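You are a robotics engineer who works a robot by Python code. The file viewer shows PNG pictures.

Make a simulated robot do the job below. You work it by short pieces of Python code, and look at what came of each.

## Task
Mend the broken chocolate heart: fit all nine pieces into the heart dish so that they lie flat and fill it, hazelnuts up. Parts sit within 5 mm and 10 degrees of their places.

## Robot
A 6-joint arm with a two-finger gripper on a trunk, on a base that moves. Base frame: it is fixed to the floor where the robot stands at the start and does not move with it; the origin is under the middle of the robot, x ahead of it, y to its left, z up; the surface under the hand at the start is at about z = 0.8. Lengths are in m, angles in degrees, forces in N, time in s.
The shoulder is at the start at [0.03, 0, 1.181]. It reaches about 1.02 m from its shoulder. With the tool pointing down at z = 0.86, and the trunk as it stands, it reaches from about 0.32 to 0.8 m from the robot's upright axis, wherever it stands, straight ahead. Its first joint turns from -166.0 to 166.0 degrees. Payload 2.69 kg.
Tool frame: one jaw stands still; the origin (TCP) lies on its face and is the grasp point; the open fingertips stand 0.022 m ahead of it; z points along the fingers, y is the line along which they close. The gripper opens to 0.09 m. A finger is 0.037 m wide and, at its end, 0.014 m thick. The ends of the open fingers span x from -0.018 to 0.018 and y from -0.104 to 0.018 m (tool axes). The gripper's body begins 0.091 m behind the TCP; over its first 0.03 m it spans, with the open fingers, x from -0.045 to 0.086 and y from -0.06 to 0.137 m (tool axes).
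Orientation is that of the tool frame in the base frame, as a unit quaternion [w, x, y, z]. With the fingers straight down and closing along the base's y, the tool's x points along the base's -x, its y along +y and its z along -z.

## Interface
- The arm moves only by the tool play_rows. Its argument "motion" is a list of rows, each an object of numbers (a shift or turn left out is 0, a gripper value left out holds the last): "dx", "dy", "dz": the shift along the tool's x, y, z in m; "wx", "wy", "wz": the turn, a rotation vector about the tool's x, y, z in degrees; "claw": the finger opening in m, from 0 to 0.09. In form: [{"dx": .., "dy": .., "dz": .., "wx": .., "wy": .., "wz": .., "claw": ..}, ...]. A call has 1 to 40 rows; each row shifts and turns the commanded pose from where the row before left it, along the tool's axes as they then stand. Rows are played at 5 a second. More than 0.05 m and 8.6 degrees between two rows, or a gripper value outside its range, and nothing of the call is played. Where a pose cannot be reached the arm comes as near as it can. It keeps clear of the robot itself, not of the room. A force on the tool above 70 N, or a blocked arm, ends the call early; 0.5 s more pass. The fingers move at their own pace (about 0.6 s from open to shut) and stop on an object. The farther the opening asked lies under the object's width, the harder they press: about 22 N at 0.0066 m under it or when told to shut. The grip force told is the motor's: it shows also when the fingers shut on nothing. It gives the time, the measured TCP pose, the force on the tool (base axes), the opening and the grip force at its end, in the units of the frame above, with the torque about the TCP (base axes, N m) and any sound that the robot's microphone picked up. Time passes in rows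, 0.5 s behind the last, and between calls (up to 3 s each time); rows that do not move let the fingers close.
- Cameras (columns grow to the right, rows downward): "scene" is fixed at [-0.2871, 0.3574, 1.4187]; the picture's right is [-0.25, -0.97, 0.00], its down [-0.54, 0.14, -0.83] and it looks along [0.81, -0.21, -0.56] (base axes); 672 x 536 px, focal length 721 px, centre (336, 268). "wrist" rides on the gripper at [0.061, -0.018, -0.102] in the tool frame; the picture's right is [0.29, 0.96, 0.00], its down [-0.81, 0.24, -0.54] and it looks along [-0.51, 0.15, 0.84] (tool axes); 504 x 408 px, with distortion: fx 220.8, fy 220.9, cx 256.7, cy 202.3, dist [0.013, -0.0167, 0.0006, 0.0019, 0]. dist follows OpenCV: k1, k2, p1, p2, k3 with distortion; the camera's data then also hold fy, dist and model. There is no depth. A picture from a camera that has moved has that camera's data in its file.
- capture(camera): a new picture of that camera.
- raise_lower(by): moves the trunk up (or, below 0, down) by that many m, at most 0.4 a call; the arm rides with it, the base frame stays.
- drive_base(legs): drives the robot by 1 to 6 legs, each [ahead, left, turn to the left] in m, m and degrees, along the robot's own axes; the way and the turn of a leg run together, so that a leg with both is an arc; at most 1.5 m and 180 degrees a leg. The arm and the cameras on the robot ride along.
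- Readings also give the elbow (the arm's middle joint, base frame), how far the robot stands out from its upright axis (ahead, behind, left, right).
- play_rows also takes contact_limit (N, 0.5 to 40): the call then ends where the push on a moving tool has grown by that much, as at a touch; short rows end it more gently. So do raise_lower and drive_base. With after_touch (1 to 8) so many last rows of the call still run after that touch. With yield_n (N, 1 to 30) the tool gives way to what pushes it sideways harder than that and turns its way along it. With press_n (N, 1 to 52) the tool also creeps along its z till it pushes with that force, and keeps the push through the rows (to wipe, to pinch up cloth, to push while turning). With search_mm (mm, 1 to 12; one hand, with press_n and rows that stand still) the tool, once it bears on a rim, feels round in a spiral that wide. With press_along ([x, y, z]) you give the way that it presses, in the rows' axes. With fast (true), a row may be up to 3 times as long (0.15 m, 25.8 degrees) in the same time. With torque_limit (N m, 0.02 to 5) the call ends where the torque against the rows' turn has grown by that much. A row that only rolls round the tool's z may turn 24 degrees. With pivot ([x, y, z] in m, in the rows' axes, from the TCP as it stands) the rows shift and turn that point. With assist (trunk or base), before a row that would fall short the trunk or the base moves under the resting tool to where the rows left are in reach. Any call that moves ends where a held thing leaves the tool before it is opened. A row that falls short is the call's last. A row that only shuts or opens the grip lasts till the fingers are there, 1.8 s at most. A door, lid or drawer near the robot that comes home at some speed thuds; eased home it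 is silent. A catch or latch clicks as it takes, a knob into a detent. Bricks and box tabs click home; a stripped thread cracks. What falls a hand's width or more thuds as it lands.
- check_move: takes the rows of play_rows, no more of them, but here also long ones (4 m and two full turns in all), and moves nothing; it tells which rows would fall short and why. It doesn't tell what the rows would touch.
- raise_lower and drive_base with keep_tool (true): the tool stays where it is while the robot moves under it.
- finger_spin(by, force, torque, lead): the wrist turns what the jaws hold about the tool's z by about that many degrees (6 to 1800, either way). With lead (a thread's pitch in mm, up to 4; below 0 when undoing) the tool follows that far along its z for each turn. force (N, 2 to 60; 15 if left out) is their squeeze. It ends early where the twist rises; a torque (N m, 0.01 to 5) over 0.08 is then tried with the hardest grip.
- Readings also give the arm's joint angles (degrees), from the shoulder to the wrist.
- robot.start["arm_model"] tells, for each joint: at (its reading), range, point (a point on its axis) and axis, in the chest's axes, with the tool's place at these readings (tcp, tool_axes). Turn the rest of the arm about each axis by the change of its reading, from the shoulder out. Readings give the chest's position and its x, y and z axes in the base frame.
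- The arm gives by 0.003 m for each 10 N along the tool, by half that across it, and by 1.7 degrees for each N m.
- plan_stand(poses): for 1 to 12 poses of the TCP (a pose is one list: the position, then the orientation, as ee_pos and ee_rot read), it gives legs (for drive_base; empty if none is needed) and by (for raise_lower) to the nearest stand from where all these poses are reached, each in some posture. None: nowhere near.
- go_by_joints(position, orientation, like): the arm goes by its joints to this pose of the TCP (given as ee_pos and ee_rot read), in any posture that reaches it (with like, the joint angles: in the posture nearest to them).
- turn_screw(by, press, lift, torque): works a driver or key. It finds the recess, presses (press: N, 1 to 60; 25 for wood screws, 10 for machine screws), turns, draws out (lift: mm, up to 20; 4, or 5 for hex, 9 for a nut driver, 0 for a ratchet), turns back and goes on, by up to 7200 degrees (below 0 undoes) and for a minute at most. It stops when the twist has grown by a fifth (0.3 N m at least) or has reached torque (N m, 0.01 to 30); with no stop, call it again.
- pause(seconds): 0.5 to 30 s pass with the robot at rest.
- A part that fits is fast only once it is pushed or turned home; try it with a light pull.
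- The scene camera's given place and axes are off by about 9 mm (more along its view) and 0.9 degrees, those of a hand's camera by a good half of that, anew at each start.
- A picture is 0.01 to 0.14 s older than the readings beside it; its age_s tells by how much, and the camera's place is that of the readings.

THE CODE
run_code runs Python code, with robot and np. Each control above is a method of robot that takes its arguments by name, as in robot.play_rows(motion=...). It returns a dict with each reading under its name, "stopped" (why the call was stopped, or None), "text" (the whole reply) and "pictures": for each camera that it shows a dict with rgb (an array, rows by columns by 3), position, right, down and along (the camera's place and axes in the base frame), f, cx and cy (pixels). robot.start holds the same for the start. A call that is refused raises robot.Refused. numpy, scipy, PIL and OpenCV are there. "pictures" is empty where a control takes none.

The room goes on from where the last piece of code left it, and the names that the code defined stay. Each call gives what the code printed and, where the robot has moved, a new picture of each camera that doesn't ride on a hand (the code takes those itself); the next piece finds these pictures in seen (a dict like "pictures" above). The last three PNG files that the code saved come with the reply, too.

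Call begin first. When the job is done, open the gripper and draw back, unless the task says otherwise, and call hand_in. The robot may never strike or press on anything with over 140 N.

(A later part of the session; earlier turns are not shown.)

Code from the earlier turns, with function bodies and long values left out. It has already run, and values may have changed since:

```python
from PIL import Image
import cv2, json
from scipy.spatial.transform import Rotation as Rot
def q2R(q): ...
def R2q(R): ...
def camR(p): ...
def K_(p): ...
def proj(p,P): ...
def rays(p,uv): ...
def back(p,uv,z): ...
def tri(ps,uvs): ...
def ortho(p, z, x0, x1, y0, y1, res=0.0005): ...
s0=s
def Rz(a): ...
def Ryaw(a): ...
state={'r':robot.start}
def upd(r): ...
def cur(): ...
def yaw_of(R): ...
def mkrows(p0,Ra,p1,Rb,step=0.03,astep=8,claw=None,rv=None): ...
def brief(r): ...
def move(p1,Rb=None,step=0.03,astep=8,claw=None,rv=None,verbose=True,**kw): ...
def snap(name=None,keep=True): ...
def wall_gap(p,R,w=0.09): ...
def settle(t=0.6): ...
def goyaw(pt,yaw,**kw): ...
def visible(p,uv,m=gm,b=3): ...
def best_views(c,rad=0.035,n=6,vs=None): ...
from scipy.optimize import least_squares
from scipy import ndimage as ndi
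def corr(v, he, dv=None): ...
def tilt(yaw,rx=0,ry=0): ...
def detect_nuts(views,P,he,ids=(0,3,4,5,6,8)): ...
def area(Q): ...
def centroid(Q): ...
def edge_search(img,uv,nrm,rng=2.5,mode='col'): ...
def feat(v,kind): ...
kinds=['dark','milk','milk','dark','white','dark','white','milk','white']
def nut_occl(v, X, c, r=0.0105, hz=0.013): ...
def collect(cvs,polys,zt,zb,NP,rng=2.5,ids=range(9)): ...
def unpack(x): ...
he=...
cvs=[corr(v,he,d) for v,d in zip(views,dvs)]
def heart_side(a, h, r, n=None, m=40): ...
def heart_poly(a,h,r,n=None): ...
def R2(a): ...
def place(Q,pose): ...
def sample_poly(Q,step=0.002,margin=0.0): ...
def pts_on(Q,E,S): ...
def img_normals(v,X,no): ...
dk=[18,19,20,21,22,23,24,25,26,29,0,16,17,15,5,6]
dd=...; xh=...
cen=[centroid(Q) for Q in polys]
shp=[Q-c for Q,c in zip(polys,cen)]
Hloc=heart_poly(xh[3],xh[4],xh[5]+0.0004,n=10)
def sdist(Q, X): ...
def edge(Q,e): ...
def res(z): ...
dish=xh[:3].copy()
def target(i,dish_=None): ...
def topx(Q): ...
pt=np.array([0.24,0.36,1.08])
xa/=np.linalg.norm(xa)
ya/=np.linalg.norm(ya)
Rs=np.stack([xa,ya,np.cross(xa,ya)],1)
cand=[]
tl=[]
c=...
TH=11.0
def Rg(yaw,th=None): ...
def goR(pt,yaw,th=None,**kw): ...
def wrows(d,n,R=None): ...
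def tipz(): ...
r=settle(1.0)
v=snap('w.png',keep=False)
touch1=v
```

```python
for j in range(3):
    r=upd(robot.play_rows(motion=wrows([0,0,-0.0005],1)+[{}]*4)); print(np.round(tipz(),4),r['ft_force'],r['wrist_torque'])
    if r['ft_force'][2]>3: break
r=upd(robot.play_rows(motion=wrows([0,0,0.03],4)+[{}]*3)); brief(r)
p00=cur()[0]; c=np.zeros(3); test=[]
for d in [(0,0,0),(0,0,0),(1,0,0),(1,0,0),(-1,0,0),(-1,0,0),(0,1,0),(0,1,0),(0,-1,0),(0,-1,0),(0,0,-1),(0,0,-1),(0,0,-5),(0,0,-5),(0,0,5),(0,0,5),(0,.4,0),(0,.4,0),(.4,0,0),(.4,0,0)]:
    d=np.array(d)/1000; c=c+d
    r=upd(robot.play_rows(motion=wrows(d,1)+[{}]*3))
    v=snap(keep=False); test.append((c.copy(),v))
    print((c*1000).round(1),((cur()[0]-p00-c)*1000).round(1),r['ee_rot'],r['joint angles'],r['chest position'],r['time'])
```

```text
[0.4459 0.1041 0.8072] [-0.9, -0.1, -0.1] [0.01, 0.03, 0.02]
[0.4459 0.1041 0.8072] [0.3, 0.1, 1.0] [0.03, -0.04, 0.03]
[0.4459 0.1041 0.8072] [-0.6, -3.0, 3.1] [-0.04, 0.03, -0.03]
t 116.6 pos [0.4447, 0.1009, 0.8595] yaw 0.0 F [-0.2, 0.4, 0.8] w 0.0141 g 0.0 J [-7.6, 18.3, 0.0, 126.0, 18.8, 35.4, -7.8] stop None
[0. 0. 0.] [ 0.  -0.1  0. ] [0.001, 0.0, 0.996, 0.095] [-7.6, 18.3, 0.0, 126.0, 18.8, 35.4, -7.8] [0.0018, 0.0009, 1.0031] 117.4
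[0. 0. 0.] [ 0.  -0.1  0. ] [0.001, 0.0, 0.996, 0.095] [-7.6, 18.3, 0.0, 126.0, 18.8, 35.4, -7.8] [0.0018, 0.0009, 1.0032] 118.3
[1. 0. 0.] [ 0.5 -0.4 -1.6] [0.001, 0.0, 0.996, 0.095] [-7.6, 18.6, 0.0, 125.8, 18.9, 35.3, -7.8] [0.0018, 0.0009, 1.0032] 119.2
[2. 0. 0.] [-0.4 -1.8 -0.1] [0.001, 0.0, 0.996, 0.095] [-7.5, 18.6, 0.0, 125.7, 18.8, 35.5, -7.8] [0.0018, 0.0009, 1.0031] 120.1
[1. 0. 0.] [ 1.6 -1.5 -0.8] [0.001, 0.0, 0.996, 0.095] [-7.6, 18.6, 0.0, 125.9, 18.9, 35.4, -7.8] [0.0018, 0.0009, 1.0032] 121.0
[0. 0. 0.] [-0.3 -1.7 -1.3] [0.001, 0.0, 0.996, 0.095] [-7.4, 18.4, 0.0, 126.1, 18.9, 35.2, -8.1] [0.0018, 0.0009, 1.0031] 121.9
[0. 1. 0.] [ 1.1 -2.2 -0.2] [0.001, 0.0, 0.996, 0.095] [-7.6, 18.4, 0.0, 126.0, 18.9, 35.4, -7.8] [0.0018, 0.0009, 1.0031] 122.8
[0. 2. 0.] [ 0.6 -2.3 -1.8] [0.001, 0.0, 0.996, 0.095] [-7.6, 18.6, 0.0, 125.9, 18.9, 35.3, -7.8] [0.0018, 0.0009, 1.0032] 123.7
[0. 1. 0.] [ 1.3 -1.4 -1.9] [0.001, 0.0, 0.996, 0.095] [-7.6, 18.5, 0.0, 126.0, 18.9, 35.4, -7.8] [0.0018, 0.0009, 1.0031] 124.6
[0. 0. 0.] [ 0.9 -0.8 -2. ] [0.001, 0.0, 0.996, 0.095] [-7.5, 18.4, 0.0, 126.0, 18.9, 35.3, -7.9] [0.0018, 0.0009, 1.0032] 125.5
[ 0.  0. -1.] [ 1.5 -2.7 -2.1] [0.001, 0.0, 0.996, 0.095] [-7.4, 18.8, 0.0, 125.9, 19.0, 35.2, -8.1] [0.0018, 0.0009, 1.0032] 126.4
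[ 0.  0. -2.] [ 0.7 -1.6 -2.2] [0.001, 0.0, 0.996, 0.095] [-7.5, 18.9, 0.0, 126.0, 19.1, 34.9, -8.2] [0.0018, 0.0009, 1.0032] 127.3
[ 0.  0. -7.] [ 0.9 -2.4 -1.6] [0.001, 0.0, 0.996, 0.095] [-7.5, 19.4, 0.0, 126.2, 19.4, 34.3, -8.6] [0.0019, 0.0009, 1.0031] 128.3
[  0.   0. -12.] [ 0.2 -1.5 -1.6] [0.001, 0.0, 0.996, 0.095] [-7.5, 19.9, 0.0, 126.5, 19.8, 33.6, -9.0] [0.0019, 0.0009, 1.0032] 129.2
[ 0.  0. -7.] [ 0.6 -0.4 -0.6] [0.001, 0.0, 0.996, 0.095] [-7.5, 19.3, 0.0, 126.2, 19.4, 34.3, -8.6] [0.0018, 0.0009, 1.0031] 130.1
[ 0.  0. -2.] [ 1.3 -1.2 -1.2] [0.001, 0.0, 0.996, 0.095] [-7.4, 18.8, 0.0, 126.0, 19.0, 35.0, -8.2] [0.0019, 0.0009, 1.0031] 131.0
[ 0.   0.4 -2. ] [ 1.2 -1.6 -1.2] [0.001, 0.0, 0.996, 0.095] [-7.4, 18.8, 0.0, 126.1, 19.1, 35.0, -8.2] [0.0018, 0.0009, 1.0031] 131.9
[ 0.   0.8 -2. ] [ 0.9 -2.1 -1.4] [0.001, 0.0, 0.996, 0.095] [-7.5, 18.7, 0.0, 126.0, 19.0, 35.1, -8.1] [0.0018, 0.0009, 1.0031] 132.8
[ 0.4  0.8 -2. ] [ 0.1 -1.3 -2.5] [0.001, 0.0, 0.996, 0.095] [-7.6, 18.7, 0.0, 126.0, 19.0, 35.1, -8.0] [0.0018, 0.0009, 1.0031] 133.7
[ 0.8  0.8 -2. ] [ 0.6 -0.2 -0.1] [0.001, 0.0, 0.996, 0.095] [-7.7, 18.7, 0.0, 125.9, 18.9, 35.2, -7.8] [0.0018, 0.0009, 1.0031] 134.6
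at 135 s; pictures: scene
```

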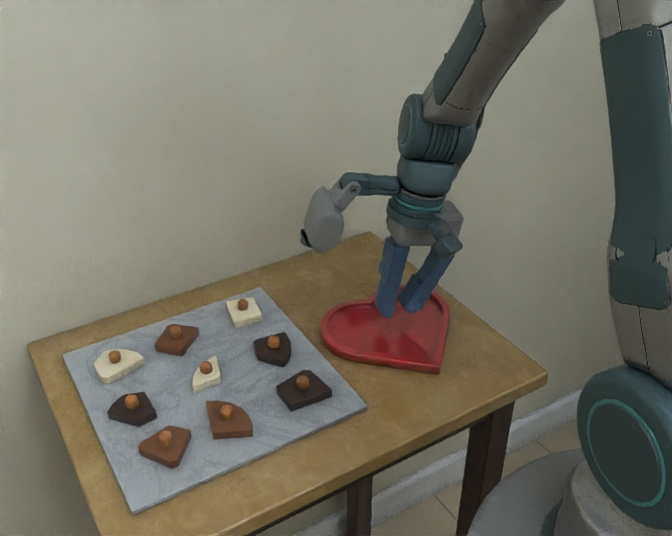

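```python
def fmask(v):
    im=cv2.GaussianBlur(v['rgb'].astype(np.float32),(0,0),0.8)
    b=(im[...,2]-im[...,0])/(im.sum(2)+10)>0.085
    lab,n=ndi.label(b); keep=np.unique(lab[290:,:]); m=np.isin(lab,keep[keep>0])
    m=m.astype(np.uint8)*255
    cv2.fillPoly(m,[np.array([(251,200),(266,163),(280,163),(296,183),(305,218),(324,223),(332,258),(345,272),(378,355),(373,396),(400,408),(0,408),(0,300),(80,280),(112,290),(124,325),(124,366),(252,383)])],255)
    m=ndi.binary_fill_holes(m>0).astype(np.uint8)*255
    m[200:,:]|=0
    return cv2.dilate(m,np.ones((3,3),np.uint8))
def fmask(v):
    im=cv2.GaussianBlur(v['rgb'].astype(np.float32),(0,0),0.8)
    b=(im[...,2]-im[...,0])/(im.sum(2)+10)>0.085
    lab,n=ndi.label(b); keep=np.unique(lab[250:,:380]); m=np.isin(lab,keep[keep>0]).astype(np.uint8)*255
    m=cv2.morphologyEx(m,cv2.MORPH_CLOSE,np.ones((5,5),np.uint8))
    cv2.fillPoly(m,[np.array([(254,203),(268,166),(278,165),(294,184),(304,219),(323,224),(331,258),(344,272),(378,355),(373,396),(400,408),(0,408),(0,300),(80,280),(112,290),(124,325),(124,366),(254,383)])],255)
    return cv2.dilate(m,np.ones((3,3),np.uint8))
# outer outline of the dish
xo=np.array([-0.0125,0.0355,0.107,0.0595,0.801])
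def outer_poly(xo): return heart_poly(xo[1],xo[2]-xo[0],xo[3],n=10)+[xo[0],0]
def redf(v):
    im=v['rgb'].astype(np.float32); return -(im[...,0]-im[...,1])
ZR=xh[6]
dcv=[corr(cvs[k],np.zeros(6),np.r_[dd[j],0,0,0]) for j,k in enumerate(dk)]
for it,rng in enumerate([3,2,1.5]):
    Q=place(outer_poly(xo),dish); E,S=sample_poly(Q,0.002,0.001); X2,no=pts_on(Q,E,S); OB=[]
    for v in dcv:
        side=((v['position'][:2]-X2)*no).sum(1)>0; X=np.c_[X2,np.where(side,xo[4],ZR)]
        uv,nn=img_normals(v,X,no); ok=visible(v,uv,b=6)&visible(v,uv+3*nn)&visible(v,uv-3*nn)
        t,g,o=edge_search(redf(v),uv[ok],nn[ok],rng,'pos'); o&=g>5
        idx=np.nonzero(ok)[0][o]; OB.append((idx,uv[idx]+t[o,None]*nn[idx],nn[idx],side[idx]))
    def res(z):
        X2=pts_on(place(outer_poly(z),dish),E,S)[0]
        return np.concatenate([((proj(v,np.c_[X2[idx],np.where(sd,z[4],ZR)])-m)*nn).sum(1) for v,(idx,m,nn,sd) in zip(dcv,OB)])/0.5
    sol=least_squares(res,xo,loss='soft_l1',x_scale=0.001); xo=sol.x; print(xo.round(4),res(xo).std()/2,len(res(xo)),sum(o[3].sum() for o in OB))
Hout=outer_poly(xo)
def cam_pose(v0):
    v=corr(v0,he); v['mask']=fmask(v0)
    for it,rng in enumerate([4,2,1.5]):
        Q=place(Hloc,dish); E,S=sample_poly(Q,0.002,0.001); X2,no=pts_on(Q,E,S); X=np.c_[X2,np.full(len(E),ZR)]
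        uv,nn=img_normals(v,X,no); ok=visible(v,uv,b=6)&visible(v,uv+3*nn)&visible(v,uv-3*nn)
        t,g,o=edge_search(v['rgb'].astype(np.float32).mean(2),uv[ok],nn[ok],rng,'pos'); o&=g>5
        idx=np.nonzero(ok)[0][o]; XX=[X[idx]]; M=[uv[idx]+t[o,None]*nn[idx]]; N=[nn[idx]]
        Q=place(Hout,dish); E,S=sample_poly(Q,0.002,0.001); X2,no=pts_on(Q,E,S)
        side=((v['position'][:2]-X2)*no).sum(1)>0; X=np.c_[X2,np.where(side,xo[4],ZR)]
        uv,nn=img_normals(v,X,no); ok=visible(v,uv,b=6)&visible(v,uv+3*nn)&visible(v,uv-3*nn)&~side
        t,g,o=edge_search(redf(v),uv[ok],nn[ok],rng,'pos'); o&=g>5
        idx=np.nonzero(ok)[0][o]; XX+=[X[idx]]; M+=[uv[idx]+t[o,None]*nn[idx]]; N+=[nn[idx]]
        XX=np.vstack(XX);M=np.vstack(M);N=np.vstack(N)
        f=lambda d: np.r_[((proj(corr(v0,he,d),XX)-M)*N).sum(1)/0.5,d/[.002,.002,.002,.001,.001,.002]]
        d=least_squares(f,np.zeros(6),loss='soft_l1',x_scale=0.001).x
        m=v['mask']; v=corr(v0,he,d); v['mask']=m
    return v,d,f(d)[:-6].std()/2
base=None
for c,v0 in test:
    v,d,e=cam_pose(v0)
    tcp=v['position']+Rot.from_rotvec(d[3:]).as_matrix()@(v0['ee'][0]-corr(v0,he)['position'])
    if base is None: base=tcp; print(tcp)
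    print((c*1000).round(1),'seen-cmd',((tcp-base-c)*1000).round(2),'read-cmd',((v0['ee'][0]-base-c)*1000).round(1),np.degrees(d[3:]).round(2),round(e,2))
```

```text
[-0.0123  0.0357  0.1073  0.0596  0.8017] 0.714472442518458 2575 625
[-0.0123  0.0356  0.1073  0.0596  0.8015] 0.6287404679102845 2533 586
[-0.0124  0.0356  0.1073  0.0596  0.8012] 0.5368014727282259 2425 507
[0.44385307 0.1011145  0.85956615]
[0. 0. 0.] seen-cmd [0. 0. 0.] read-cmd [ 0.8 -0.3 -0.1] [ 0.1  -0.13  0.05] 0.52
[0. 0. 0.] seen-cmd [0.01 0.05 0.03] read-cmd [ 0.8 -0.3 -0.1] [ 0.07 -0.13  0.07] 0.52
[1. 0. 0.] seen-cmd [ 1.08 -0.88 -2.65] read-cmd [ 1.3 -0.6 -1.7] [ 0.11 -0.12  0.15] 0.5
[2. 0. 0.] seen-cmd [-0.64 -2.33 -1.15] read-cmd [ 0.4 -2.  -0.2] [ 0.13 -0.16  0.15] 0.52
[1. 0. 0.] seen-cmd [ 2.3  -2.18 -0.91] read-cmd [ 2.4 -1.7 -0.9] [ 0.24 -0.19  0.19] 0.53
[0. 0. 0.] seen-cmd [-1.18 -2.12 -1.86] read-cmd [ 0.5 -1.9 -1.4] [ 0.05 -0.3   0.07] 0.57
[0. 1. 0.] seen-cmd [ 0.9  -1.84 -0.44] read-cmd [ 1.9 -2.4 -0.3] [ 0.11 -0.16  0.06] 0.52
[0. 2. 0.] seen-cmd [ 0.31 -2.15 -1.49] read-cmd [ 1.4 -2.5 -1.9] [ 0.19 -0.29  0.14] 0.54
[0. 1. 0.] seen-cmd [ 2.12 -1.89 -2.53] read-cmd [ 2.1 -1.6 -2. ] [ 0.13 -0.17 -0.05] 0.53
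[0. 0. 0.] seen-cmd [ 1.87 -1.21 -2.6 ] read-cmd [ 1.7 -1.  -2.1] [ 0.14 -0.09 -0.04] 0.53
[ 0.  0. -1.] seen-cmd [ 1.6  -1.95 -1.64] read-cmd [ 2.3 -2.9 -2.2] [ 0.12 -0.27  0.14] 0.52
[ 0.  0. -2.] seen-cmd [ 1.97 -3.07 -2.56] read-cmd [ 1.5 -1.8 -2.3] [ 0.06 -0.28  0.12] 0.52
[ 0.  0. -7.] seen-cmd [ 0.97 -2.63 -1.59] read-cmd [ 1.7 -2.6 -1.7] [ 0.15 -0.3   0.07] 0.52
[  0.   0. -12.] seen-cmd [-0.27 -1.62 -1.09] read-cmd [ 1.  -1.7 -1.7] [ 0.17 -0.42  0.  ] 0.54
[ 0.  0. -7.] seen-cmd [ 0.62 -0.73 -1.43] read-cmd [ 1.4 -0.6 -0.7] [ 0.09 -0.15  0.1 ] 0.51
[ 0.  0. -2.] seen-cmd [ 1.21 -2.3  -0.83] read-cmd [ 2.1 -1.4 -1.3] [ 0.04 -0.13  0.07] 0.54
[ 0.   0.4 -2. ] seen-cmd [ 1.12 -2.54 -0.89] read-cmd [ 2.  -1.8 -1.3] [ 0.05 -0.13  0.08] 0.54
[ 0.   0.8 -2. ] seen-cmd [ 0.92 -3.   -1.3 ] read-cmd [ 1.7 -2.3 -1.5] [ 0.07 -0.14  0.19] 0.52
[ 0.4  0.8 -2. ] seen-cmd [ 0.05 -2.19 -2.45] read-cmd [ 0.9 -1.5 -2.6] [ 0.11 -0.2   0.17] 0.55
[ 0.8  0.8 -2. ] seen-cmd [-0.35 -0.46 -0.11] read-cmd [ 1.4 -0.4 -0.2] [ 0.11 -0.19  0.08] 0.54
at 135 s; pictures: none, as the robot has not moved
```

```python
def seen_tcp():
    v0=snap(keep=False); v,d,e=cam_pose(v0)
    return v['position']+Rot.from_rotvec(d[3:]).as_matrix()@(v0['ee'][0]-corr(v0,he)['position'])
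last=seen_tcp()
def rep(name,cmd):
    global last
    t=seen_tcp(); print(name,'step err',((t-last-np.array(cmd))*1000).round(2),'t',state['r']['time'],state['r']['joint angles'],state['r']['stopped']); last=t
for j in range(3):
    upd(robot.play_rows(motion=wrows([0,0,-0.00005],1)+[{}]*3)); rep('tiny .05',[0,0,-0.00005])
for j in range(3):
    upd(robot.play_rows(motion=wrows([0,0,-0.002],20)+[{}]*3)); rep('slow .1x20',[0,0,-0.002])
for by in (0.004,-0.004,0.004,-0.004,0.001,-0.001):
    try:
        upd(robot.raise_lower(by=by)); settle(); rep('trunk',[0,0,by])
    except Exception as e: print(e)
for j in range(3):
    upd(robot.play_rows(motion=wrows([0,0,0.002],4)+[{}]*3,contact_limit=5)); rep('contact',[0,0,0.002])
for w in (0.019,0.014):
    upd(robot.play_rows(motion=[{'claw':w},{},{}])); rep('claw',[0,0,0])
```

```text
tiny .05 step err [ 0.21 -0.14  0.14] t 135.5 [-7.7, 18.7, 0.0, 125.9, 18.9, 35.2, -7.8] None
tiny .05 step err [-0.12 -0.01  0.06] t 136.4 [-7.7, 18.7, 0.0, 125.9, 18.9, 35.2, -7.8] None
tiny .05 step err [ 0.01 -0.04  0.05] t 137.3 [-7.7, 18.7, 0.0, 125.9, 18.9, 35.2, -7.8] None
slow .1x20 step err [ 0.94 -1.75  0.89] t 142.0 [-7.7, 19.1, 0.0, 125.9, 19.1, 34.8, -8.0] None
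slow .1x20 step err [-0.09  0.3  -1.91] t 146.7 [-7.7, 19.4, 0.0, 126.0, 19.3, 34.5, -8.3] None
slow .1x20 step err [-0.95  1.56  0.77] t 151.4 [-7.7, 19.6, 0.0, 126.0, 19.4, 34.3, -8.4] None
trunk step err [ 1.81 -0.58 -1.22] t 152.8 [-7.7, 19.4, 0.0, 126.1, 19.4, 34.3, -8.3] None
trunk step err [-1.59  1.81  0.6 ] t 154.2 [-7.7, 19.5, 0.0, 126.2, 19.5, 34.2, -8.5] None
trunk step err [ 0.64 -1.54 -2.78] t 155.6 [-7.7, 19.5, 0.0, 126.2, 19.5, 34.1, -8.4] None
trunk step err [-0.59 -0.88  3.93] t 156.9 [-7.7, 19.5, 0.0, 126.2, 19.5, 34.2, -8.5] None
trunk step err [-0.    0.05 -1.03] t 157.9 [-7.7, 19.5, 0.0, 126.2, 19.5, 34.2, -8.5] None
trunk step err [ 0.03 -0.03  1.05] t 159.1 [-7.7, 19.5, 0.0, 126.2, 19.5, 34.2, -8.5] None
contact step err [ 0.91  1.48 -1.47] t 160.7 [-7.8, 19.4, 0.0, 126.1, 19.4, 34.4, -8.2] None
contact step err [-1.12 -0.96  1.35] t 162.2 [-7.7, 19.2, 0.0, 126.0, 19.2, 34.7, -8.1] None
contact step err [-0.83  0.7  -1.03] t 163.8 [-7.8, 18.8, 0.0, 126.0, 19.0, 35.0, -7.8] None
claw step err [-0.32 -0.61 -0.25] t 164.8 [-7.7, 18.8, 0.0, 126.0, 19.0, 35.0, -7.8] None
claw step err [ 1.25 -0.67  0.81] t 165.8 [-7.5, 18.9, 0.0, 126.0, 19.8, 35.0, -8.8] None
at 166 s; pictures: scene
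```

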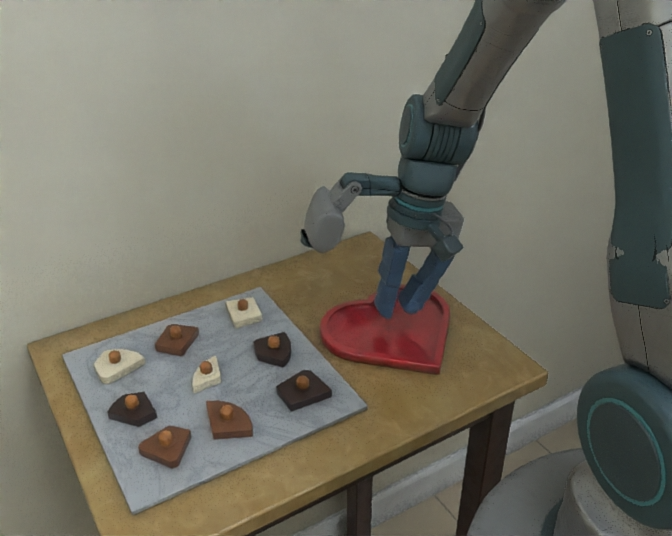

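```python
for d,n in [((0,0,0.002),40),((0,0,-0.002),40),((0.001,0,0),40),((0,0.001,0),40),((0,0,0.003),40),((0,0,-0.0035),40)]:
    upd(robot.play_rows(motion=wrows(d,n))); rep('creep %s'%(d,),d)
for j in range(4):
    upd(robot.play_rows(motion=wrows([0,0,-0.0002],1))); rep('0.2 single',[0,0,-0.0002])
```

```text
creep (0, 0, 0.002) step err [ 0.08  0.02 -2.  ] t 173.9 [-7.5, 18.9, 0.0, 126.0, 19.8, 35.0, -8.8] None
creep (0, 0, -0.002) step err [0.06 0.01 2.03] t 182.0 [-7.5, 18.9, 0.0, 126.0, 19.8, 35.0, -8.8] None
creep (0.001, 0, 0) step err [-1.04  0.   -0.04] t 190.1 [-7.5, 18.9, 0.0, 126.0, 19.8, 35.0, -8.8] None
creep (0, 0.001, 0) step err [-0.07 -1.    0.01] t 198.2 [-7.5, 18.9, 0.0, 126.0, 19.8, 35.0, -8.8] None
creep (0, 0, 0.003) step err [ 1.45 -0.04  0.58] t 206.3 [-7.5, 18.4, 0.0, 125.9, 19.6, 35.5, -8.5] None
creep (0, 0, -0.0035) step err [-0.7  -1.12 -1.88] t 214.4 [-7.4, 18.9, 0.0, 126.0, 19.9, 34.9, -8.9] None
0.2 single step err [0.05 0.07 0.23] t 214.7 [-7.4, 18.9, 0.0, 126.1, 19.9, 34.9, -8.9] None
0.2 single step err [-0.06 -0.13  0.2 ] t 215.0 [-7.4, 18.9, 0.0, 126.1, 19.9, 34.9, -8.9] None
0.2 single step err [-0.03  0.03  0.2 ] t 215.3 [-7.4, 18.9, 0.0, 126.1, 19.9, 34.9, -8.9] None
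0.2 single step err [ 0.02 -0.01  0.21] t 215.6 [-7.4, 18.9, 0.0, 126.1, 19.9, 34.9, -8.9] None
at 216 s; pictures: scene
```

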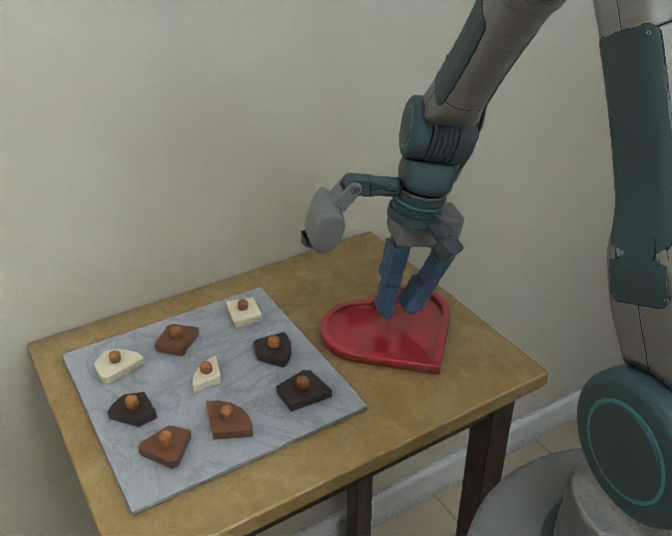

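```python
v,d,e=cam_pose(touch1); print('touch: seen-read',d[:3]*1000,e)
order=[4,3,1,8,5,0,2,6,7]
def foot_clear(c,yaw,others):
    R=Ryaw(yaw)[:2,:2]; m=1
    for o in others:
        q=R.T@(o-c); dx=max(abs(q[0])-0.020,0); dy=max(q[1]-0.028,-0.040-q[1],0)
        m=min(m,np.hypot(dx,dy)-0.0075)
    return m
for n,i in enumerate(order):
    t=target(i); rot=np.degrees(t[2]); out=[]
    for yp in range(-130,161,10):
        yk=yp-rot
        azp=np.degrees(np.arctan2(t[1],t[0])); azk=np.degrees(np.arctan2(cen[i][1],cen[i][0]))
        if abs(yp-azp)>145 or abs(yk-azk)>145: continue
        wg=min(wall_gap([*cen[i],0.84],Rg(yk),0.03),wall_gap([*t[:2],0.84],Rg(yp),0.03))
        cl=foot_clear(t[:2],yp,[target(j)[:2] for j in order[:n]])
        if wg>0.025 and cl>0.004: out.append('%d:%.0f'%(yp,min(cl*1000,99)))
    print(i,'rot %.0f'%rot,' '.join(out))
```

```text
touch: seen-read [-1.77841816 -1.22967405 -1.18625354] 0.5478988448499966
4 rot -10 -110:99 -100:99 -90:99 -80:99 -70:99 -60:99 -50:99 -40:99 -30:99 -20:99 -10:99 0:99 10:99 20:99 30:99 40:99 50:99 60:99 70:99 80:99 90:99 100:99 110:99 120:99 130:99 140:99 150:99 160:99
3 rot -135 -90:4 -80:4 -30:5 -20:8 -10:11 0:12 10:12 20:11 30:9 40:5
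1 rot -8 -100:83 -90:89 -80:93 -70:89 -60:85 -50:81 -40:79 -30:79 -20:80 -10:82 0:85 10:85 20:82 30:80 40:79 50:79 60:82 70:85 80:88 90:91 100:93 110:89 120:82 130:76 140:72 150:69
8 rot 54 40:5 50:9 60:12 70:13 80:14 90:13 100:11 110:8
5 rot -64 -80:7 -70:5 70:6 80:7 90:8 100:7 110:5
0 rot 50 -50:13 -40:17 -30:20 -20:21 -10:22 0:20 10:17 20:13 30:8 120:7 130:13 140:10 150:11
2 rot 13 -60:5
6 rot 55 
7 rot 4 0:7 10:4 20:5 60:4 70:4 110:6
at 216 s; pictures: none, as the robot has not moved
```

```python
def foot_clear(c,yaw,others):
    R=Ryaw(yaw)[:2,:2]; m=1
    for o in others:
        q=R.T@(o-c); dx=max(abs(q[0])-0.0155,0); dy=max(q[1]-0.024,-0.035-q[1],0)
        m=min(m,np.hypot(dx,dy)-0.0075-0.0035)
    return m
def cands(i,before,mincl=0.005):
    t=target(i); rot=np.degrees(t[2]); out=[]
    for yp in range(-130,171,5):
        yk=yp-rot
        azp=np.degrees(np.arctan2(t[1],t[0])); azk=np.degrees(np.arctan2(cen[i][1],cen[i][0]))
        if abs(yp-azp)>148 or abs(yk-azk)>148: continue
        wg=min(wall_gap([*cen[i],0.84],Rg(yk),0.03),wall_gap([*t[:2],0.84],Rg(yp),0.03))
        cl=foot_clear(t[:2],yp,[target(j)[:2] for j in before])
        if wg>0.02 and cl>mincl: out.append((yp,round(min(cl*1000,99)),round(wg*1000)))
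    return out
for order in ([4,3,1,8,5,6,0,2,7],[4,3,1,8,5,6,0,7,2],[4,3,1,8,5,2,6,0,7],[4,3,1,8,5,0,2,6,7]):
    print(order)
    for n,i in enumerate(order):
        if n<4: continue
        print('  ',i,' '.join('%d:%d'%c[:2] for c in cands(i,order[:n])))
print([ (c[0],c[2]) for c in cands(6,[])])
print([ (c[0],c[2]) for c in cands(7,[])])
print([ (c[0],c[2]) for c in cands(8,[])])
```

```text
[4, 3, 1, 8, 5, 6, 0, 2, 7]
   5 -90:5 -85:8 -80:8 -75:7 -70:6 -65:5 65:5 70:7 75:8 80:8 85:9 90:9 95:8 100:8 105:7 110:6 115:5
   6 50:21 55:21 60:20 65:19 70:18 75:18 80:16 85:14 90:12 95:9 100:6
   0 -60:11 -55:13 -50:14 -45:16 -40:18 -35:20 -30:21 -25:22 -20:23 -15:23 -10:23 -5:22 0:21 5:20 10:18 15:16 20:14 25:11 30:9 35:6 115:5 120:8 125:11 130:14 135:13 140:13 145:13 150:14 155:16
   2 -60:6 -55:6 70:5 75:5
   7 -5:9 0:8 5:7 10:6 15:6 20:7 25:7 55:5 60:6 65:6 70:6 75:5 100:6 105:8 110:7
[4, 3, 1, 8, 5, 6, 0, 7, 2]
   5 -90:5 -85:8 -80:8 -75:7 -70:6 -65:5 65:5 70:7 75:8 80:8 85:9 90:9 95:8 100:8 105:7 110:6 115:5
   6 50:21 55:21 60:20 65:19 70:18 75:18 80:16 85:14 90:12 95:9 100:6
   0 -60:11 -55:13 -50:14 -45:16 -40:18 -35:20 -30:21 -25:22 -20:23 -15:23 -10:23 -5:22 0:21 5:20 10:18 15:16 20:14 25:11 30:9 35:6 115:5 120:8 125:11 130:14 135:13 140:13 145:13 150:14 155:16
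   7 -5:9 0:8 5:7 10:6 15:6 20:7 25:7 55:5 60:6 65:6 70:6 75:5 100:6 105:8 110:7
   2 -60:6 -55:6 70:5 75:5
[4, 3, 1, 8, 5, 2, 6, 0, 7]
   5 -90:5 -85:8 -80:8 -75:7 -70:6 -65:5 65:5 70:7 75:8 80:8 85:9 90:9 95:8 100:8 105:7 110:6 115:5
   2 -60:6 -55:6 -50:7 -45:7 -40:6 -35:6 5:7 10:9 15:10 20:12 25:11 30:8 35:5 70:5 75:5
   6 
   0 -60:9 -55:7 -50:6 -45:5 -40:5 -35:6 -30:7 -25:8 -20:9 -15:9 -10:10 -5:10 0:9 5:8 10:7 15:6 20:5 25:5 30:6 35:6 115:5 120:8 125:6
   7 -5:9 0:8 5:7 10:6 15:6 20:7 25:7 55:5 60:6 65:6 70:6 75:5 100:6 105:8 110:7
[4, 3, 1, 8, 5, 0, 2, 6, 7]
   5 -90:5 -85:8 -80:8 -75:7 -70:6 -65:5 65:5 70:7 75:8 80:8 85:9 90:9 95:8 100:8 105:7 110:6 115:5
   0 -60:11 -55:13 -50:14 -45:16 -40:18 -35:20 -30:21 -25:22 -20:23 -15:23 -10:23 -5:22 0:21 5:20 10:18 15:16 20:14 25:11 30:9 35:6 115:5 120:8 125:11 130:14 135:13 140:13 145:13 150:14 155:16
   2 -60:6 -55:6 70:5 75:5
   6 
   7 -5:9 0:8 5:7 10:6 15:6 20:7 25:7 55:5 60:6 65:6 70:6 75:5 100:6 105:8 110:7
[(50, 28), (55, 37), (60, 48), (65, 59), (70, 70), (75, 65), (80, 58), (85, 52), (90, 47), (95, 42), (100, 37), (105, 34), (110, 30), (115, 28), (120, 26), (125, 25), (130, 24), (135, 24), (140, 25), (145, 26), (150, 29), (155, 31), (160, 35)]
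[(-5, 28), (0, 37), (5, 47), (10, 57), (15, 68), (20, 77), (25, 70), (30, 64), (35, 58), (40, 53), (45, 48), (50, 44), (55, 40), (60, 37), (65, 34), (70, 33), (75, 32), (80, 31), (85, 31), (90, 32), (95, 34), (100, 36), (105, 39), (110, 43), (115, 36), (120, 28), (125, 21)]
[(40, 27), (45, 36), (50, 45), (55, 55), (60, 66), (65, 77), (70, 84), (75, 77), (80, 71), (85, 65), (90, 60), (95, 55), (100, 51), (105, 47), (110, 44), (115, 42), (120, 40), (125, 39), (130, 38), (135, 39), (140, 40), (145, 41), (150, 44), (155, 47)]
at 216 s; pictures: none, as the robot has not moved
```

```python
order=[4,3,1,8,5,6,2,0,7]
YP={4:0,3:5,1:0,8:70,5:85,6:60,2:-55,0:-10,7:0}
THK=0.0108; ZT=0.817
cmd={'p':cur()[0].copy(),'R':cur()[1].copy(),'P':1.0}
def kf(moved=True):
    p,R=cur(); K=cmd['P']/(cmd['P']+0.85)
    cmd['p']=cmd['p']+K*(p-cmd['p']); cmd['P']=(1-K)*cmd['P']+0.003
    cmd['R']=Rot.from_rotvec(0.15*Rot.from_matrix(R@cmd['R'].T).as_rotvec()).as_matrix()@cmd['R']
def go(p1=None,R1=None,step=0.02,astep=7,claw=None,tail=2,verbose=False,rv=None,**kw):
    p0,Ra=cmd['p'].copy(),cmd['R'].copy()
    p1=p0 if p1 is None else np.array(p1,float); R1=Ra if R1 is None else R1
    rows=mkrows(p0,Ra,p1,R1,step,astep,claw,rv)
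    if 'contact_limit' not in kw: rows=rows+[{}]*tail
    for i in range(0,len(rows),40):
        r=upd(robot.play_rows(motion=rows[i:i+40],**kw))
        if r['stopped']: break
    L=np.linalg.norm(p1-p0)
    if r['stopped']:
        u=(p1-p0)/(L+1e-12); s=np.clip((cur()[0]-p0)@u,0,L); cmd['p']=p0+u*s; cmd['P']+=0.15
        cmd['R']=Rot.from_rotvec(Rot.from_matrix(R1@Ra.T).as_rotvec()*s/(L+1e-12)).as_matrix()@Ra
    else:
        cmd['p']=p1; cmd['R']=R1; cmd['P']+=(L*3)**2
        if abs(r['ft_force'][2])<2.0: kf()
    if verbose or (r['stopped'] and 'contact_limit' not in kw): brief(r)
    return r
def goY(pt,yaw,**kw):
    y0=state['yaw']; d=yaw-y0
    if abs(d)>120: go((cmd['p']+np.array(pt))/2,Rg(y0+d/2),tail=0,**{k:v for k,v in kw.items() if k not in('tail','verbose')})
    r=go(pt,Rg(yaw),**kw); state['yaw']=yaw
    return r
def shot():
    v0=snap(keep=False); v=corr(v0,he); v['mask']=fmask(v0); v['cmd']=(cmd['p'].copy(),cmd['R'].copy()); return v
# piece pose: (R,t), t = middle of the top face
def flat(x,y,a,z=ZT): return (Rz(np.degrees(a)),np.array([x,y,z]))
def pw(T,Q,dz=0): return np.c_[Q,np.full(len(Q),0.)+dz]@T[0].T+T[1]
def pyaw(T): return np.degrees(np.arctan2(T[0][1,0]-T[0][0,1],T[0][0,0]+T[0][1,1]))
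def ptilt(T): return np.degrees(T[0][:2,2])
def pmove(T,d): return (Rot.from_rotvec(d[3:6]).as_matrix()@T[0],T[1]+d[:3])
def inside_convex(H,uv):
    a=H[None]; b=np.roll(H,-1,0)[None]; c=(b-a)[...,0]*(uv[:,None,1]-a[...,1])-(b-a)[...,1]*(uv[:,None,0]-a[...,0])
    c=c/np.linalg.norm(b-a,axis=2)
    return c
def occluded(v,X,others,rim=None,margin=0.0008):
    # rays from X to the camera against prisms, nuts and the rim
    C=v['position']; occ=np.zeros(len(X),bool)
    for j,T in others.items():
        occ|=nut_occl(v,X,T[1]+T[0]@[0,0,0.008],0.0088,0.0095)&(X[:,2]<T[1][2]+0.016)
        Xl=(X-T[1])@T[0]; Cl=(C-T[1])@T[0]
        for zz in (0,-THK/2,-THK):
            s=(zz-Xl[:,2])/(Cl[2]-Xl[:,2]); Y=Xl[:,:2]+s[:,None]*(Cl[:2]-Xl[:,:2])
            occ|=(s>0.012)&(sdist(shp[j],Y)>-margin)
    if rim is not None:
        s=(ZR-X[:,2])/(C[2]-X[:,2]); Y=X[:,:2]+s[:,None]*(C[:2]-X[:,:2])
        occ|=(s>0.012)&(sdist(place(Hloc,rim),Y)<margin)&(sdist(place(Hout,rim),Y)>-margin)
    return occ
def edge_search2(img,uv,nrm,rng,dep):
    ts=np.arange(-rng-2,rng+2.01,0.25); pts=uv[:,None,:]+ts[None,:,None]*nrm[:,None,:]; tg=np.stack([-nrm[:,1],nrm[:,0]],1); prof=0
    for o in (-0.8,0,0.8):
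        q=(pts+o*tg[:,None,:]).astype(np.float32); prof=prof+cv2.remap(img,q[...,0],q[...,1],cv2.INTER_CUBIC)/3
    g=prof[:,4:]-prof[:,:-4]; t_=ts[2:-2]
    gc=np.linalg.norm(g,axis=2)
    D=np.linalg.norm(prof-prof[:,:3].mean(1,keepdims=True),axis=2); gd=np.maximum(D[:,4:]-D[:,:-4],0)
    gmag=np.where(dep[:,None],gd,gc)
    g2=gmag*(np.abs(t_)<=rng)*np.exp(-0.5*(t_/(1.5*rng))**2); j=g2.argmax(1); ar=np.arange(len(j))
    w=np.maximum(gmag-0.5*gmag[ar,j][:,None],0)*(np.abs(t_[None]-t_[j][:,None])<=1.0)
    return (w*t_).sum(1)/(w.sum(1)+1e-9),gmag[ar,j],np.abs(t_[j])<rng-0.01
def piece_obs(v,i,T,others={},rim=None,rng=2.0):
    E,S=sample_poly(shp[i],0.0015,0.0012); X2,no=pts_on(shp[i],E,S)
    Cl=(v['position']-T[1])@T[0]; side=((Cl[:2]-X2)*no).sum(1)>0
    Xt=pw(T,X2); Xb=pw(T,X2,-THK); now=(np.c_[no,np.zeros(len(no))]@T[0].T)[:,:2]
    hid=occluded(v,Xb,others,rim); useb=side&~hid
    Xl=np.c_[X2,np.where(useb,-THK,0)]; X=Xl@T[0].T+T[1]
    uv,nn=img_normals(v,X,now)
    ok=visible(v,uv,b=6)&visible(v,uv+3*nn)&visible(v,uv-2*nn)&~nut_occl(v,X,T[1]+T[0]@[0,0,0.008],0.0088,0.0095)&~occluded(v,X,others,rim)
    if kinds[i]=='dark': ok&=~(side&hid)
    if not ok.any(): return np.zeros((0,3)),np.zeros((0,2)),np.zeros((0,2))
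    img=v['rgb'].astype(np.float32)
    t,g,o=edge_search2(img,uv[ok],nn[ok],rng,~useb[ok])
    if kinds[i]=='white' and useb[ok].any():
        f=(img[...,2]-0.5*(img[...,0]+img[...,1])) if rim is None else (img[...,0]-img[...,1])
        t2,g2,o2=edge_search(f*2,uv[ok],nn[ok],rng,'pos'); u=useb[ok]; t[u],g[u],o[u]=t2[u],g2[u],o2[u]
    o&=g>8; idx=np.nonzero(ok)[0][o]
    bias=np.where(useb[idx]&(kinds[i]=='white'),0.2,-0.2)
    return Xl[idx],uv[idx]+(t[o]+bias)[:,None]*nn[idx],nn[idx]
def fit_piece(vs,i,T0,sig=(.003,.003,.001,.002,.002,.1),others={},rim=None,rngs=(4,2.5,1.5,1.5)):
    d=np.zeros(6); sig=np.array(sig)
    for rng in rngs:
        OB=[piece_obs(v,i,pmove(T0,d),others,rim,rng) for v in vs]
        def f(d):
            T=pmove(T0,d)
            return np.concatenate([((proj(v,Xl@T[0].T+T[1])-m)*nn).sum(1)/0.4 for v,(Xl,m,nn) in zip(vs,OB) if len(Xl)]+[d/sig])
        def g(d):
            r=f(d); r[:-6]=np.sign(r[:-6])*np.sqrt(np.log1p(r[:-6]**2)); return r
        d=least_squares(g,d,x_scale=0.001,max_nfev=15).x
    r=f(d)[:-6]*0.4
    return pmove(T0,d),len(r),1.48*np.median(np.abs(r)) if len(r) else 9
def overlay(v,pcs,rim=None,name='w.png',box=(130,30,420,290),s=4,extra=None,ret=False):
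    im=cv2.resize(v['rgb'][box[1]:box[3],box[0]:box[2]],None,fx=s,fy=s,interpolation=cv2.INTER_CUBIC)
    im=np.clip((im/255.)**0.8*270,0,255).astype(np.uint8)
    def dots(X,c):
        for u in proj(v,X):
            q=((u-box[:2]+0.5)*s-0.5)
            if 0<=q[0]<im.shape[1] and 0<=q[1]<im.shape[0]: cv2.circle(im,(int(round(q[0])),int(round(q[1]))),1,c,-1)
    for i,T in pcs.items():
        X2=pts_on(shp[i],*sample_poly(shp[i],0.002))[0]; dots(pw(T,X2),(0,255,0))
    if rim is not None:
        Q=place(Hloc,rim); X2=pts_on(Q,*sample_poly(Q,0.003))[0]; dots(np.c_[X2,np.full(len(X2),ZR)],(0,255,255))
    if extra is not None: dots(extra,(255,255,0))
    if ret: return im
    Image.fromarray(im).save(name)
slate={i:flat(*cen[i],0) for i in range(9)}
def tcp_for(T,R,clear=0.0015,up=0.0):
    # TCP such that the nut's middle is 'clear' from the fixed face and the fixed tip 'up' above the top
    nut=T[1]+[0,0,0.0086]; s=(0.0086+0.0075*np.sin(np.radians(TH)))/np.cos(np.radians(TH))
    p=nut-R@[0,-0.0075,0.0228-s]; h=R[:,1]*[1,1,0]; h/=np.linalg.norm(h)
    return p+h*clear+[0,0,up]
def pick_yaw(i): return YP[i]-np.degrees(target(i)[2])+pyaw(slate[i])
def hover(i):
    yk=pick_yaw(i); R=Rg(yk); p=tcp_for(slate[i],R)
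    print('pick yaw',round(yk,1),'wall gap',round(wall_gap(p,R,0.03),3))
    go([*cmd['p'][:2],max(cmd['p'][2],0.885)],tail=0)
    goY([p[0],p[1],0.885],yk,claw=0.0205)
    go([p[0],p[1],p[2]+0.024],step=0.01)
    v=shot(); T,n,e=fit_piece([v],i,slate[i]); print('piece seen',((T[1]-slate[i][1])*1000).round(2),round(pyaw(T),2),n,round(e,2))
    return v,T
i=4
v,T=hover(i); brief(state['r'])
p,R=cur()
fin=np.array([[x,0,z] for x in (-0.018,0,0.018) for z in np.arange(-0.02,0.0221,0.003)])@R.T+p
overlay(v,{i:T},extra=fin)
```

```text
pick yaw 9.9 wall gap 0.152
piece seen [0.63 1.1  0.14] 0.63 39 0.53
t 221.7 pos [0.4051, 0.3613, 0.8616] yaw 9.8 F [0.7, 0.1, 0.2] w 0.0209 g 0.1 J [-39.7, 26.3, 0.0, 111.8, 15.1, 37.2, 18.1] stop None
at 222 s; pictures: scene, w.png
```

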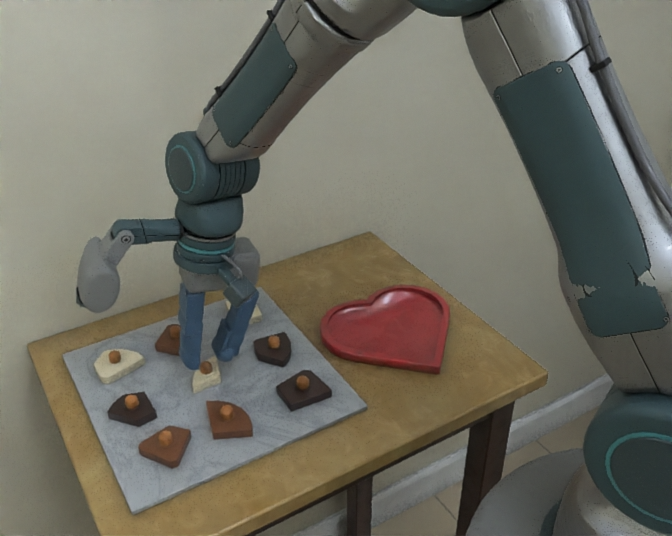

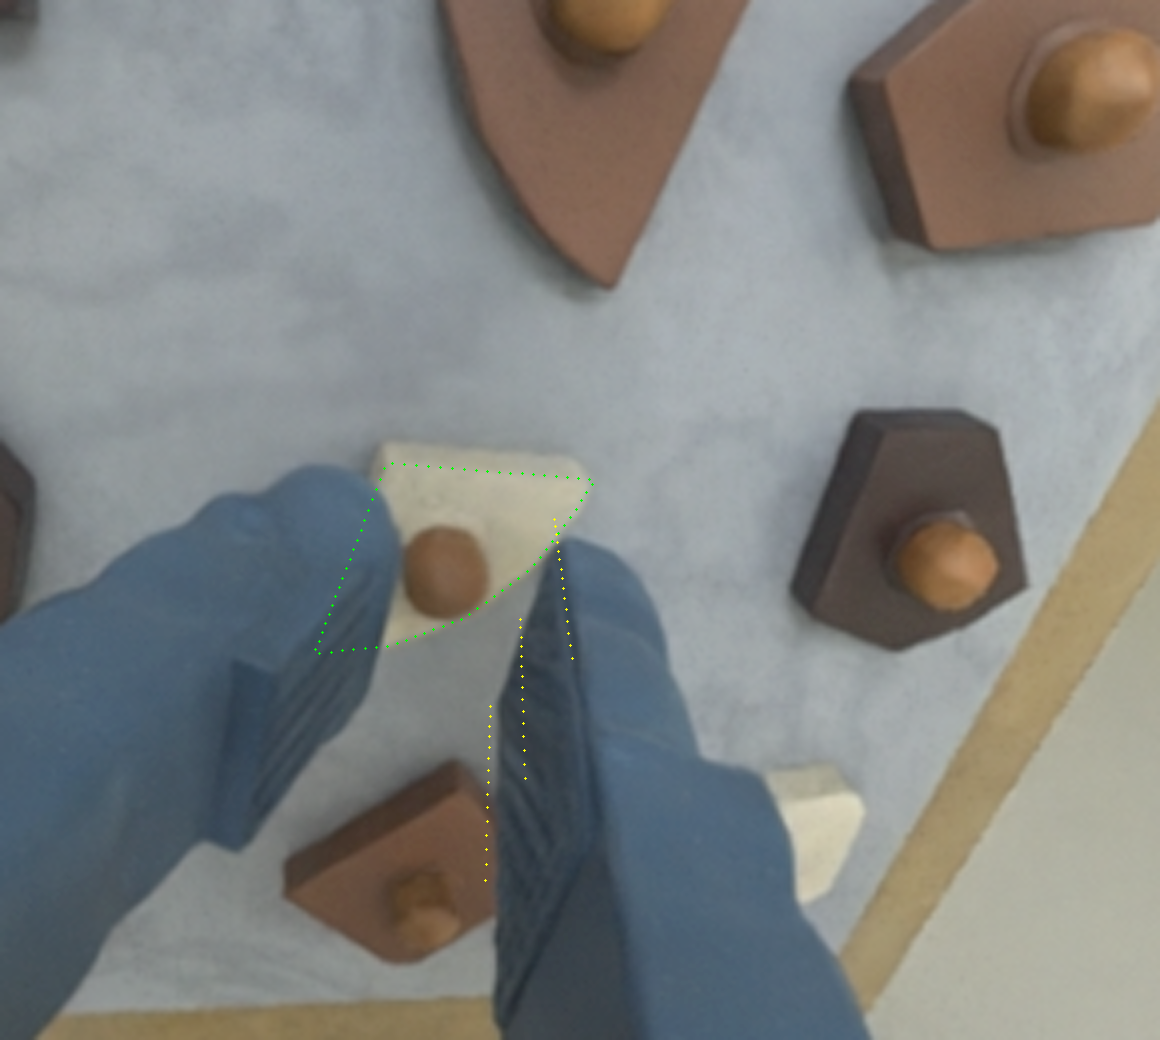

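```python
R=cmd['R'].copy(); R=Rg(pick_yaw(i)); p=tcp_for(slate[i],R,clear=0.0015,up=0.0005)
go(p+[0,0,0.006],R,step=0.004,contact_limit=4); 
r=go(p,R,step=0.001,contact_limit=3); r=settle(); brief(r); print(p,cmd['p'],tipz())
v=shot(); T,n,e=fit_piece([v],i,slate[i]); print('piece seen',((T[1]-slate[i][1])*1000).round(2),round(pyaw(T),2),n,round(e,2))
pc,Rc=cur(); print('nut in tool',(Rc.T@(T[1]+[0,0,0.0086]-pc)*1000).round(1))
overlay(v,{i:T},box=(180,100,340,260),s=6)
```

```text
t 225.6 pos [0.4062, 0.3598, 0.8405] yaw 9.8 F [-0.5, 0.6, 1.5] w 0.0209 g 0.1 J [-39.6, 28.4, 0.0, 112.4, 16.2, 34.7, 16.7] stop None
[0.40633488 0.36077177 0.8398811 ] [0.40632803 0.36077843 0.840493  ] [0.40555388 0.36374729 0.81886666]
piece seen [ 0.91 -0.49  1.24] 0.14 32 0.33
nut in tool [-1.1 -8.5 12.3]
at 226 s; pictures: scene, w.png
```

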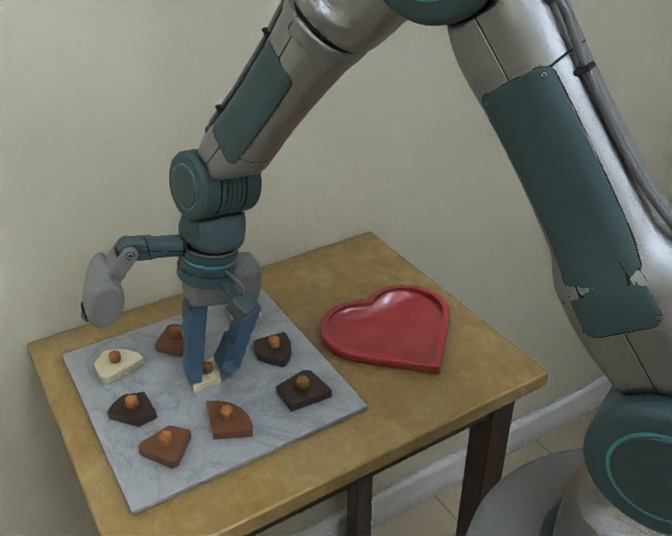

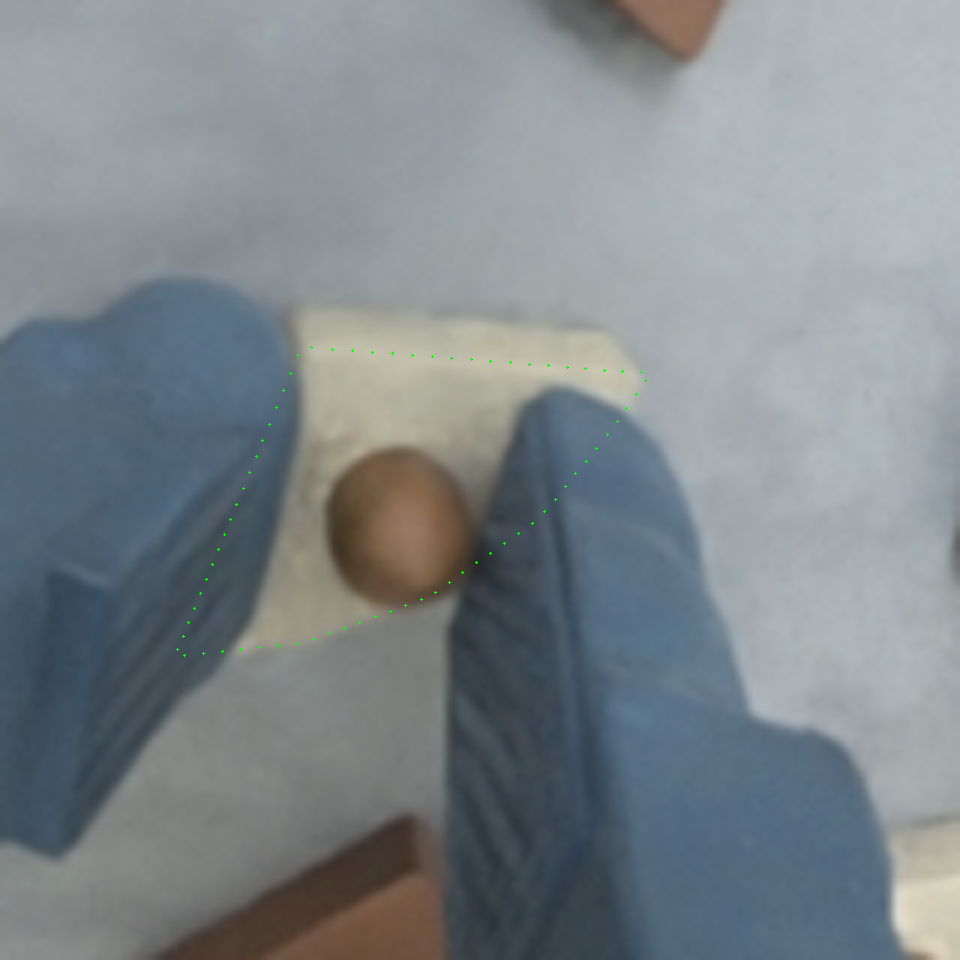

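```python
r=upd(robot.play_rows(motion=[{'claw':0.016},{'claw':0.010},{},{}])); r=settle(); brief(r)
v1=shot(); T1,n,e=fit_piece([v1],i,T); print('piece seen',((T1[1]-slate[i][1])*1000).round(2),round(pyaw(T1),2),n,round(e,2))
def in_tool(v,T): pc,Rc=v['ee']; return (Rc.T@T[0],Rc.T@(T[1]-pc))
def from_tool(ee,H): return (ee[1]@H[0],ee[0]+ee[1]@H[1])
H1=in_tool(v1,T1)
r=go(cmd['p']+[0,0,0.02],step=0.004); r=settle(); brief(r)
v2=shot(); T2,n,e=fit_piece([v2],i,from_tool(v2['ee'],H1),sig=(.002,.002,.002,.05,.05,.05)); H2=in_tool(v2,T2)
print(H1[1]*1000,H2[1]*1000,pyaw(T2),ptilt(T2),n,e)
Image.fromarray(np.hstack([overlay(v1,{i:T1},box=(190,110,330,250),s=6,ret=True),overlay(v2,{i:T2},box=(190,110,330,250),s=6,ret=True)])).save('w.png')
```

```text
t 227.6 pos [0.4061, 0.3599, 0.8409] yaw 9.8 F [0.1, -1.1, 1.7] w 0.0133 g 9.6 J [-39.5, 28.4, 0.0, 112.4, 16.6, 34.9, 16.3] stop None
piece seen [ 0.54 -0.62  1.22] 1.66 18 0.24
t 229.9 pos [0.4069, 0.3598, 0.8597] yaw 9.8 F [0.6, -0.8, -0.3] w 0.0097 g 0.1 J [-39.5, 26.6, 0.0, 111.7, 15.6, 37.3, 17.6] stop None
[ -0.85285821 -10.49116346  21.07797666] [ -0.85285821 -10.49116346  21.07797666] 1.6602835007874908 [-0.03798673  0.22320916] 0 9
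at 230 s; pictures: scene, w.png
```

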